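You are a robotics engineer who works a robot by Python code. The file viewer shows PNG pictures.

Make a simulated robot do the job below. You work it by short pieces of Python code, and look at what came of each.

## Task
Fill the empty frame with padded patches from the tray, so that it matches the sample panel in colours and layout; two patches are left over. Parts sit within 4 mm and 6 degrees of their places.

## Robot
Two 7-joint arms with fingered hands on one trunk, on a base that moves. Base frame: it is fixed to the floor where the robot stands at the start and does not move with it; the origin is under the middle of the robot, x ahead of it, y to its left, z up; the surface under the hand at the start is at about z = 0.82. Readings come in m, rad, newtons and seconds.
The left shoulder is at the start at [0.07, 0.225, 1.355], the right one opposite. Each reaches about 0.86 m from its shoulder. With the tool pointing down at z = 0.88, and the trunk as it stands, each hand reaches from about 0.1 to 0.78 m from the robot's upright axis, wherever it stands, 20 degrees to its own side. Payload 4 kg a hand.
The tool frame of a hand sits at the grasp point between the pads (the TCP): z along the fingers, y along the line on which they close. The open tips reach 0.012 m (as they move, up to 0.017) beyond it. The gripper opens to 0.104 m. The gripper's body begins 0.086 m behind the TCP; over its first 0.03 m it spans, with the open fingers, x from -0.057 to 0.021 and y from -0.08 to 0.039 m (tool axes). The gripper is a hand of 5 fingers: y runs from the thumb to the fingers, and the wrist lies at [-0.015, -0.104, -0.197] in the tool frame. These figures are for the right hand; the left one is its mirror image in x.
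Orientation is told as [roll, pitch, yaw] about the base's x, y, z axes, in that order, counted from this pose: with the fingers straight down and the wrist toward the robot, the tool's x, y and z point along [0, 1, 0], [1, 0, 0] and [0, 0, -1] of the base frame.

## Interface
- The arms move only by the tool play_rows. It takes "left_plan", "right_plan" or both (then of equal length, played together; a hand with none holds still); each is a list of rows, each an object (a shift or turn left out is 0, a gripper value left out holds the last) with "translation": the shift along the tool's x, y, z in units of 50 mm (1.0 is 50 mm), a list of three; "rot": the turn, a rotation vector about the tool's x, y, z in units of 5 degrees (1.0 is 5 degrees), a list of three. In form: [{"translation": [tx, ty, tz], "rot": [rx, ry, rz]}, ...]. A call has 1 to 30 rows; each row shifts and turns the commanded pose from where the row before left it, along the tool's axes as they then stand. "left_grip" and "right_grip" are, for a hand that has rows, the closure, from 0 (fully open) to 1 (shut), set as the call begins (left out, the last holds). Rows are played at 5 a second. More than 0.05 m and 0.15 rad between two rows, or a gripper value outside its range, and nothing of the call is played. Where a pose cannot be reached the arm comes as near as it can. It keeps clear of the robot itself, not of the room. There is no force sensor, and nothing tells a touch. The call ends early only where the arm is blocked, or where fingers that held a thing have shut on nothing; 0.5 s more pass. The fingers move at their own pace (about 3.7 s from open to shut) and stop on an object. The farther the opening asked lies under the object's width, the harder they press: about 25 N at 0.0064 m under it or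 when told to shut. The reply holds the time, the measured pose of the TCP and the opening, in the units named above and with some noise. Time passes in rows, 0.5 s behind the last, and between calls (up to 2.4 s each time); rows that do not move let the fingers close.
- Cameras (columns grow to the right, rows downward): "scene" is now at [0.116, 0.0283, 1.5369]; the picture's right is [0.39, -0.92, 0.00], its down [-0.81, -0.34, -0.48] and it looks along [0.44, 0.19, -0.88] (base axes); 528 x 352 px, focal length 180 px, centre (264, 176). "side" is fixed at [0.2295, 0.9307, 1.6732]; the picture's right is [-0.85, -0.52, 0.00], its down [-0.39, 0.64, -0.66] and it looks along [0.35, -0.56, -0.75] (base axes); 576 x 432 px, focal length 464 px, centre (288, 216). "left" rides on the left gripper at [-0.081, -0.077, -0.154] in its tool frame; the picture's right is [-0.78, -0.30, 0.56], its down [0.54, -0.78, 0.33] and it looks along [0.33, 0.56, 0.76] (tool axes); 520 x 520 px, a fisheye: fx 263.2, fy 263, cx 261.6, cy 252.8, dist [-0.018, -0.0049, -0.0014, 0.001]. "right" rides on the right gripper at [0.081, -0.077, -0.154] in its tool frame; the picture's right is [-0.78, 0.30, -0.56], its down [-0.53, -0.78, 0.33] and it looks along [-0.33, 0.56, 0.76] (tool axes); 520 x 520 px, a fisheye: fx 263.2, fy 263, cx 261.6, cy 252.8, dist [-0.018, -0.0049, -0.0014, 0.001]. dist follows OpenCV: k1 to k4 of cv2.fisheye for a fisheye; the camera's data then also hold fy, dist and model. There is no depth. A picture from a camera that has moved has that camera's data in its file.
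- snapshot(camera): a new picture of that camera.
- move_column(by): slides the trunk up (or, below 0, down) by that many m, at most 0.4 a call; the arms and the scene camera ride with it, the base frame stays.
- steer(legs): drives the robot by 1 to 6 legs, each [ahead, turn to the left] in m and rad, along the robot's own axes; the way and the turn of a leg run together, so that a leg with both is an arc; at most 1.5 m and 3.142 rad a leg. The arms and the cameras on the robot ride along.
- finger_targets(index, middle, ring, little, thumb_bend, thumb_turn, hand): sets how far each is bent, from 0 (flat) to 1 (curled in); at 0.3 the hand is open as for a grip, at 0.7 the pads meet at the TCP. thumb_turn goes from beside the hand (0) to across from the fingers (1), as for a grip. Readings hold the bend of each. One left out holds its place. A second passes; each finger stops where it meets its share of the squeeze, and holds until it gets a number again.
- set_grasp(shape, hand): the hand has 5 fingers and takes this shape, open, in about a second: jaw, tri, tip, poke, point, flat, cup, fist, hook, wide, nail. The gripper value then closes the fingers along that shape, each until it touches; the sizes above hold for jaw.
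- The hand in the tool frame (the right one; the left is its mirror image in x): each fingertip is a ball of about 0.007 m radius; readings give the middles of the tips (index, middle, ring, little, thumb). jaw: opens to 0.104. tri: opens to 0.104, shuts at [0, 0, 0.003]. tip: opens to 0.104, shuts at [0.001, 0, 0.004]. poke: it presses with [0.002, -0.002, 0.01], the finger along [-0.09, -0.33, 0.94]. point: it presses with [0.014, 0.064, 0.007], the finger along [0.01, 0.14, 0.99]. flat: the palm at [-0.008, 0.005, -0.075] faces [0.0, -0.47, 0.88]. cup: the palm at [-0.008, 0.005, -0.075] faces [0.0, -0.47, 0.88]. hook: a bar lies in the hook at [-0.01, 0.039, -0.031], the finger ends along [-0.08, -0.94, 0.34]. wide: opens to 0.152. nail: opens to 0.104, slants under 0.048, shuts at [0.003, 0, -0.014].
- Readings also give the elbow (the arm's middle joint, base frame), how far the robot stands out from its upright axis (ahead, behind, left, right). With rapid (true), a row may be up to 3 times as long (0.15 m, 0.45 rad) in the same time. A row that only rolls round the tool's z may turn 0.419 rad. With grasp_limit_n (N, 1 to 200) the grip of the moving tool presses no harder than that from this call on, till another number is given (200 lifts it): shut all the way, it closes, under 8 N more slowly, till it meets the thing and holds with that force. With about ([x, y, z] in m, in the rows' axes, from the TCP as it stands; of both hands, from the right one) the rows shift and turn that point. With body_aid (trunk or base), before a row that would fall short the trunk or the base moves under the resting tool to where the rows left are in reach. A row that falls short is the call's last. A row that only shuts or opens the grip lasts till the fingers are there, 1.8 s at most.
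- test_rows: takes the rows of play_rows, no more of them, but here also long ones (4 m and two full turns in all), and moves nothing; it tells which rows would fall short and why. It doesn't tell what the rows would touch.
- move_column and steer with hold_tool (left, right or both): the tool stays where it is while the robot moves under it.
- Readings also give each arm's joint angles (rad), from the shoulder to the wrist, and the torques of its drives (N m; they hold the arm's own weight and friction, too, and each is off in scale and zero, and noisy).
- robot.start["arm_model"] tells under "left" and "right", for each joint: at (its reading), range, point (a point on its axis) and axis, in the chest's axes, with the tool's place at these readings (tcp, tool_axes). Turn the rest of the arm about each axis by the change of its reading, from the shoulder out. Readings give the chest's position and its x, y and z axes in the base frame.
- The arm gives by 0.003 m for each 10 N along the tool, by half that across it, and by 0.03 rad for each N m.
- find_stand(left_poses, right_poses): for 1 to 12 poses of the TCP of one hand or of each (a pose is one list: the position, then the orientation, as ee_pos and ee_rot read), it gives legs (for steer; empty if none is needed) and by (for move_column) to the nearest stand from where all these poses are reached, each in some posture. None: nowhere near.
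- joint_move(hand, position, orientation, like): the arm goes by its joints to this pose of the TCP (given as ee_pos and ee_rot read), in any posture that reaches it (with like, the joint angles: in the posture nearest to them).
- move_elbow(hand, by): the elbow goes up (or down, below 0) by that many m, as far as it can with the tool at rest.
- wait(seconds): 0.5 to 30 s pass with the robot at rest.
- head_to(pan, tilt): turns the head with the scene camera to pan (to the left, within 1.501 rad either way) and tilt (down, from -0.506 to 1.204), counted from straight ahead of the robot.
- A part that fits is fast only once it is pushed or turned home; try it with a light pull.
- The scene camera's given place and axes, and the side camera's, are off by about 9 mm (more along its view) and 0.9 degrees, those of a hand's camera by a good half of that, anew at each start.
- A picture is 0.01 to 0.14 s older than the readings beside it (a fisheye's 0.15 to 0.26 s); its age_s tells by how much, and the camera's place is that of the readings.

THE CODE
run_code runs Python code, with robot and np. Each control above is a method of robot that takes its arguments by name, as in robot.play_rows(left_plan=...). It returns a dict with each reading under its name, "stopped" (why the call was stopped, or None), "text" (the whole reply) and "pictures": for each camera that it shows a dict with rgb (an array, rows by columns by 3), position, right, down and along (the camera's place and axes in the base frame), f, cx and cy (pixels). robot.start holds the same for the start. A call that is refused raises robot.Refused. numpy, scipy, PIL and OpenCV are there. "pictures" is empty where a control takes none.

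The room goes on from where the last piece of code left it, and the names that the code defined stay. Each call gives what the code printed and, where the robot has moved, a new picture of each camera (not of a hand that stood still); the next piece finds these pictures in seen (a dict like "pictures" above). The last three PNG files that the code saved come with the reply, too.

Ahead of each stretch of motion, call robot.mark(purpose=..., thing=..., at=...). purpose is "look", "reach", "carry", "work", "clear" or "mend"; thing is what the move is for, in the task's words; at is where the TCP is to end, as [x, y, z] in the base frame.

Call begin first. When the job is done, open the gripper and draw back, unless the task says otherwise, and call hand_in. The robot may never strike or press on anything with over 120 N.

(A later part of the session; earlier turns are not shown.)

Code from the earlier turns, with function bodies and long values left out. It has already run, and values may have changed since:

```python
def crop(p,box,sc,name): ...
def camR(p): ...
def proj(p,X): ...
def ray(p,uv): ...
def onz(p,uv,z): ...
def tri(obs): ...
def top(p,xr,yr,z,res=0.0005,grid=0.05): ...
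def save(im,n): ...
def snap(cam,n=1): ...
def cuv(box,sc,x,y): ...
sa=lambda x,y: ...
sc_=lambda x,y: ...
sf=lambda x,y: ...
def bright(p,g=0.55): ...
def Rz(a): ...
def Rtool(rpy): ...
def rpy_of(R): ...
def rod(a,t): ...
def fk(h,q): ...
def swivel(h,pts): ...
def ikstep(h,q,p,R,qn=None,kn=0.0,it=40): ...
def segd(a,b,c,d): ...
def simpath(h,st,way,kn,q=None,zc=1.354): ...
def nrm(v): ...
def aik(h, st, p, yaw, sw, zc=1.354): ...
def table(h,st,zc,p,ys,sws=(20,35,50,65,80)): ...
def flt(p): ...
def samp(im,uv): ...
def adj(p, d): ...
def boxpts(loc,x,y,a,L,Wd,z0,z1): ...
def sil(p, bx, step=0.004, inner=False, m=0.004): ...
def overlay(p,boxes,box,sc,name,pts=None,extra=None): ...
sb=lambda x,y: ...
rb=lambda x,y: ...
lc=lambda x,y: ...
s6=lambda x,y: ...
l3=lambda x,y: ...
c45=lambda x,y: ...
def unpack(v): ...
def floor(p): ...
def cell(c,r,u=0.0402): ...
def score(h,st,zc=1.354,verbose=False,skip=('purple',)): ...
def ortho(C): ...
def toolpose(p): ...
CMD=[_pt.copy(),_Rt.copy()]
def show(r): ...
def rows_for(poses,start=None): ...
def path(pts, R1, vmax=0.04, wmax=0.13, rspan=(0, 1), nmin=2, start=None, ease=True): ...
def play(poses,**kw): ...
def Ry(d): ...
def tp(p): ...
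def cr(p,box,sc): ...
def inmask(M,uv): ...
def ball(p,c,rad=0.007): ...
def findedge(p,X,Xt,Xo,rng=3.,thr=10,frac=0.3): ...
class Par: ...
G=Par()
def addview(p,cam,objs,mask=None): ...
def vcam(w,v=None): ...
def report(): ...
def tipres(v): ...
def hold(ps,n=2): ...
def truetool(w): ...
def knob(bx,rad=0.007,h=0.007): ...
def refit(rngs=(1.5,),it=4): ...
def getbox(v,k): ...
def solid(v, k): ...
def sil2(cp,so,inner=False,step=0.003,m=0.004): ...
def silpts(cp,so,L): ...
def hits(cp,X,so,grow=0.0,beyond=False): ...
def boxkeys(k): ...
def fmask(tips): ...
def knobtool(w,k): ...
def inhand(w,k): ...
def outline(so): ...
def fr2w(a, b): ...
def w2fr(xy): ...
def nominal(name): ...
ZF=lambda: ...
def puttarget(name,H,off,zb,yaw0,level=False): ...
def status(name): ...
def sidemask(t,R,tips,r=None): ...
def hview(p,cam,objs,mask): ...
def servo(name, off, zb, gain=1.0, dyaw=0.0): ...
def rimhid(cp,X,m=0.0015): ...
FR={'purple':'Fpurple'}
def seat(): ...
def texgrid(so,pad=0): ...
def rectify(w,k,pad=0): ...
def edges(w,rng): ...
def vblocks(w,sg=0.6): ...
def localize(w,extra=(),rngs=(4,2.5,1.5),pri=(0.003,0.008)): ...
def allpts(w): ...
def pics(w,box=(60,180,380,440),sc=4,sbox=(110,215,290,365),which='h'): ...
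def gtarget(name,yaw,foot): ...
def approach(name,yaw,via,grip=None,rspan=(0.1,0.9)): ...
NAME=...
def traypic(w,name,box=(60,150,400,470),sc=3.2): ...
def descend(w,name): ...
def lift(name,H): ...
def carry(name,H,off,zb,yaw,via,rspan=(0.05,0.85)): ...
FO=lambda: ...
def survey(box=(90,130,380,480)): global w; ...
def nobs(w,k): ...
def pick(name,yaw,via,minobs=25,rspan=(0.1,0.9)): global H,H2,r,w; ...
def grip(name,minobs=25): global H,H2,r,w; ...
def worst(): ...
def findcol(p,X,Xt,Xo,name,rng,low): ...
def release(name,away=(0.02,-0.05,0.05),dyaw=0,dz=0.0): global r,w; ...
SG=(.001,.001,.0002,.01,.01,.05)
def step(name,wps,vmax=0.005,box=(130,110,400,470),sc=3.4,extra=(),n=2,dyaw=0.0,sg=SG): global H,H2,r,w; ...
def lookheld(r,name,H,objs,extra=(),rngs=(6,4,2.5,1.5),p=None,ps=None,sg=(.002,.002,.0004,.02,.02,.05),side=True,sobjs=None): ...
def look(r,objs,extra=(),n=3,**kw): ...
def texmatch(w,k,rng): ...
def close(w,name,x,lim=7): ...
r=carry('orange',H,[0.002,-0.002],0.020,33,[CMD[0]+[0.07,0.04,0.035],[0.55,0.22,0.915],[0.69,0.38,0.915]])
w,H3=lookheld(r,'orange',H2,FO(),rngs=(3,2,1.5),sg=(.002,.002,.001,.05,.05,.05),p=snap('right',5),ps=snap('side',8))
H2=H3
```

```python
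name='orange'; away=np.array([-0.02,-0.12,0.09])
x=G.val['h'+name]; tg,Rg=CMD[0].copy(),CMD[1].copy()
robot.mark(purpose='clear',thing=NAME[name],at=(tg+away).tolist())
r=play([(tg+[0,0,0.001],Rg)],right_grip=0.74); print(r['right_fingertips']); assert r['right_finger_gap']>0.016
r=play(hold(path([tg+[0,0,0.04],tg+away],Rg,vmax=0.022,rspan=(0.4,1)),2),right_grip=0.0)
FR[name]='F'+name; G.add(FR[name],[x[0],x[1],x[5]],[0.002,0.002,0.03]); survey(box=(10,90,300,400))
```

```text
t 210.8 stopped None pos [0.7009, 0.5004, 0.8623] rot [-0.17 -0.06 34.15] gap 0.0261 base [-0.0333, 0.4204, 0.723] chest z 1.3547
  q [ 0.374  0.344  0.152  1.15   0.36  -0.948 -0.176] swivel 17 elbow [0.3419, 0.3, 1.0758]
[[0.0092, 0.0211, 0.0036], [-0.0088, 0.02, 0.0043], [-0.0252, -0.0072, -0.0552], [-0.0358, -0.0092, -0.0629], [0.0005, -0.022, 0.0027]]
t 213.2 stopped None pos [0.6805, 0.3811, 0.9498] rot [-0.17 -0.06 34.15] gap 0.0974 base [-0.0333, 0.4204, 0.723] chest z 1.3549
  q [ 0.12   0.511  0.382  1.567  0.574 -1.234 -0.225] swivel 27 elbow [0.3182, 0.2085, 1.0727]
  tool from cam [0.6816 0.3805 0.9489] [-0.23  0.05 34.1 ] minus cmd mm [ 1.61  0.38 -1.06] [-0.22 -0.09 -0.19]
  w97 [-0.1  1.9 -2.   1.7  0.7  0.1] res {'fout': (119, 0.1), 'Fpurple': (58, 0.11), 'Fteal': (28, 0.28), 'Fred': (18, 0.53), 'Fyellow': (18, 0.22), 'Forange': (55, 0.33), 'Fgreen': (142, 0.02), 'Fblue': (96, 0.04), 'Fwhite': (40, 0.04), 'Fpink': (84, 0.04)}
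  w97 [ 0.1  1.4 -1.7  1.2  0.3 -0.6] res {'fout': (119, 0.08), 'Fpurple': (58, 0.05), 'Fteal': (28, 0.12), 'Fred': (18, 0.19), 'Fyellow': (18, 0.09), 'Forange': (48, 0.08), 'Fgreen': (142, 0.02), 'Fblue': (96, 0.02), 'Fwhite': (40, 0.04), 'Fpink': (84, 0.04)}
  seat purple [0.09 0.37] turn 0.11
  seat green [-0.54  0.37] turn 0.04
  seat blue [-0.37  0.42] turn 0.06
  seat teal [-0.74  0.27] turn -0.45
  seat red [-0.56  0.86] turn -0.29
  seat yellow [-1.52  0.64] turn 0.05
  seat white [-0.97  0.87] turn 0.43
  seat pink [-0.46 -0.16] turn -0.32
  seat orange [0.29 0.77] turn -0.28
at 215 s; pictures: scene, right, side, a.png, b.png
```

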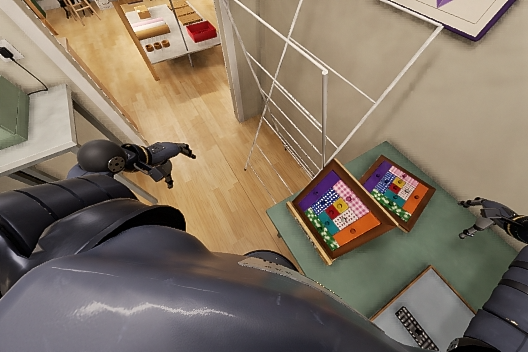

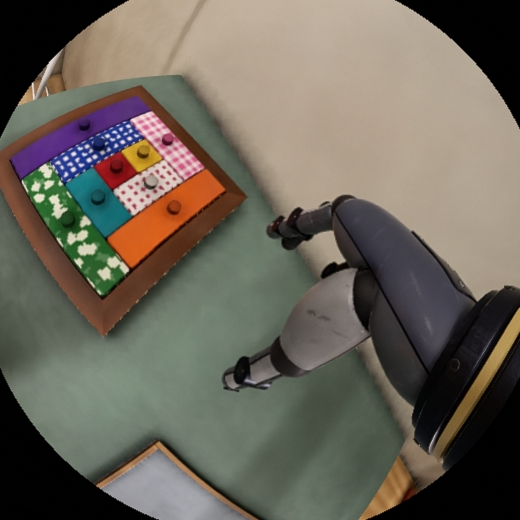

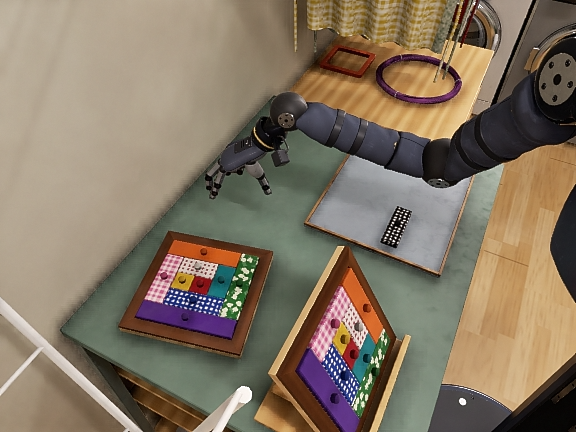

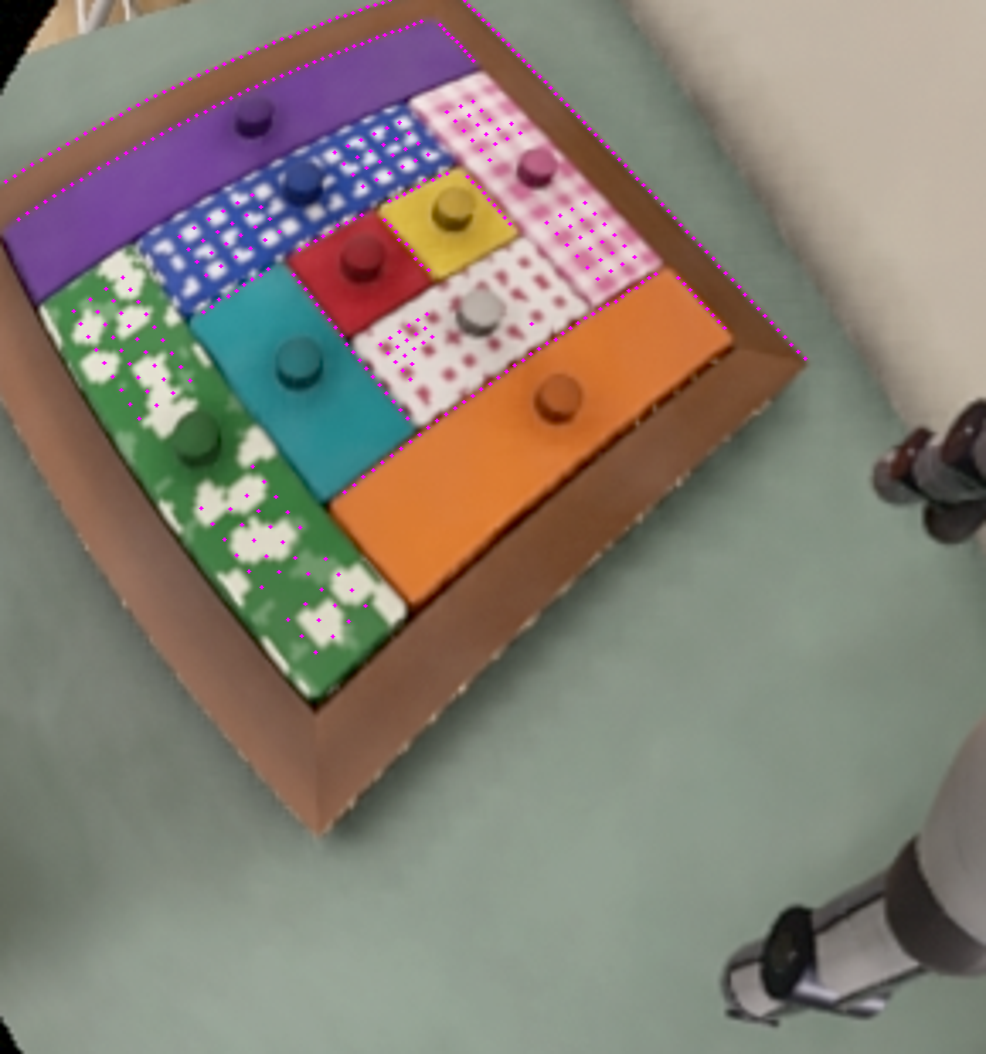

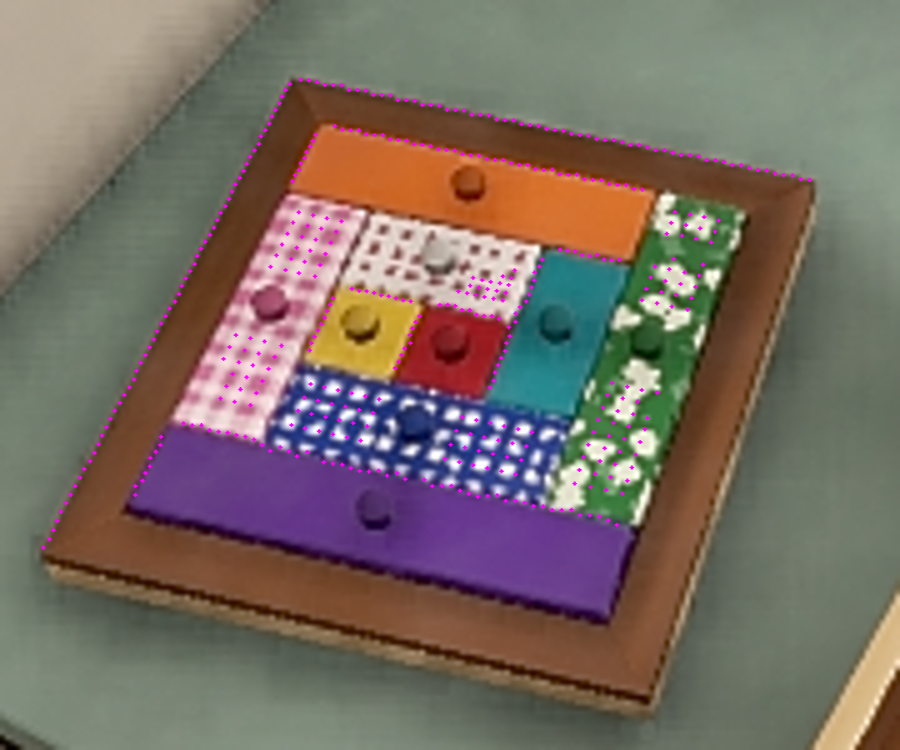

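```python
from PIL import Image
import cv2
s=snap('side',6); c=snap('scene',6)
A=np.clip(np.asarray(s['rgb']),0,255).astype(np.uint8); C=np.clip(np.asarray(c['rgb']),0,255).astype(np.uint8)
A0=np.asarray(robot.start['pictures']['side']['rgb']).astype(np.uint8)
Image.fromarray(cv2.resize(np.hstack([A0,A]),None,fx=1.6,fy=1.6,interpolation=cv2.INTER_CUBIC)).save('a.png')
Image.fromarray(cv2.resize(C[145:272,280:445],None,fx=7,fy=7,interpolation=cv2.INTER_CUBIC)).save('b.png')
Image.fromarray(cv2.resize(A[220:432,110:420],None,fx=4.5,fy=4.5,interpolation=cv2.INTER_CUBIC)).save('c.png')
```

```text
at 218 s; pictures: a.png, b.png, c.png
```

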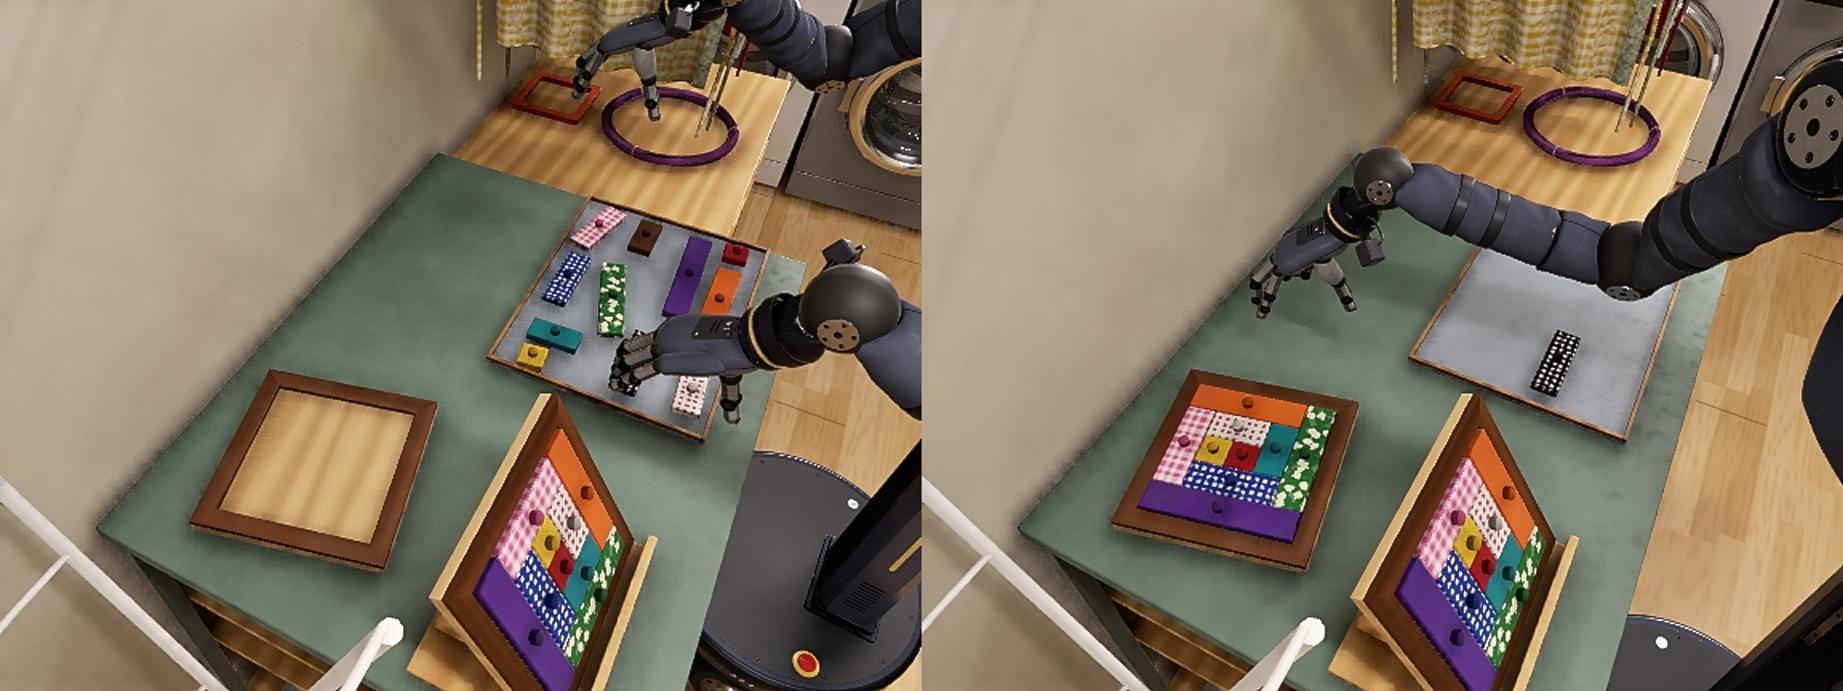

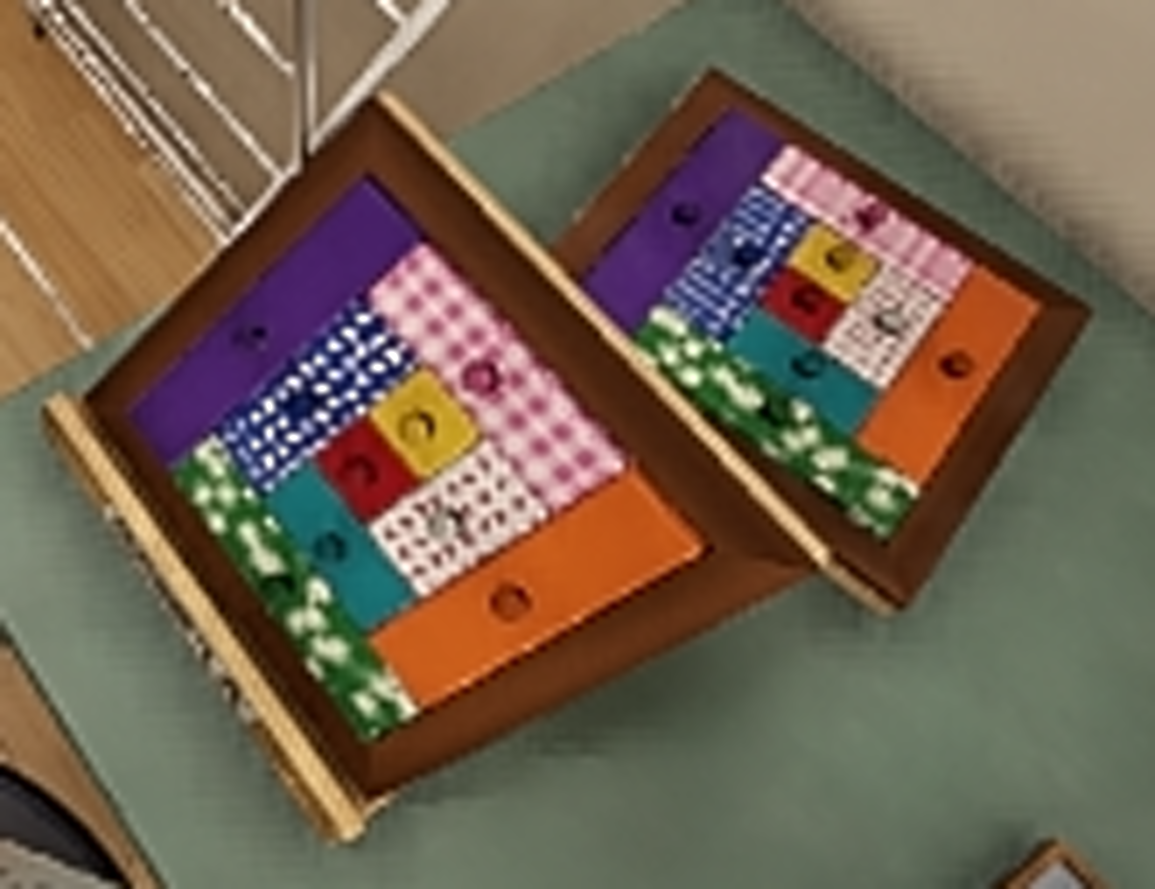

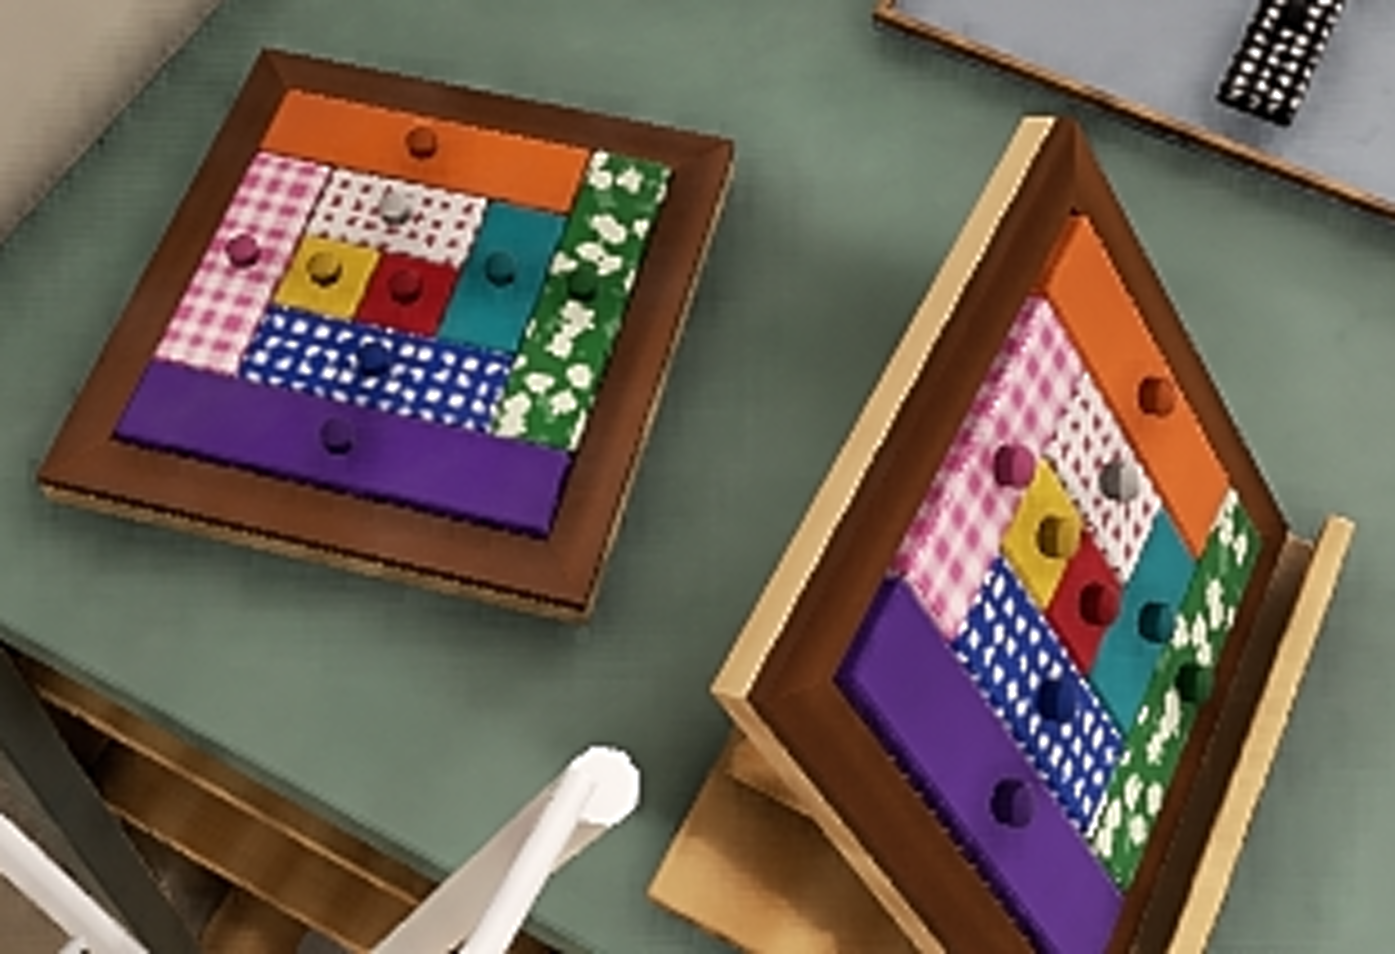

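Request:
hand_in()

```text
Handed in.
```

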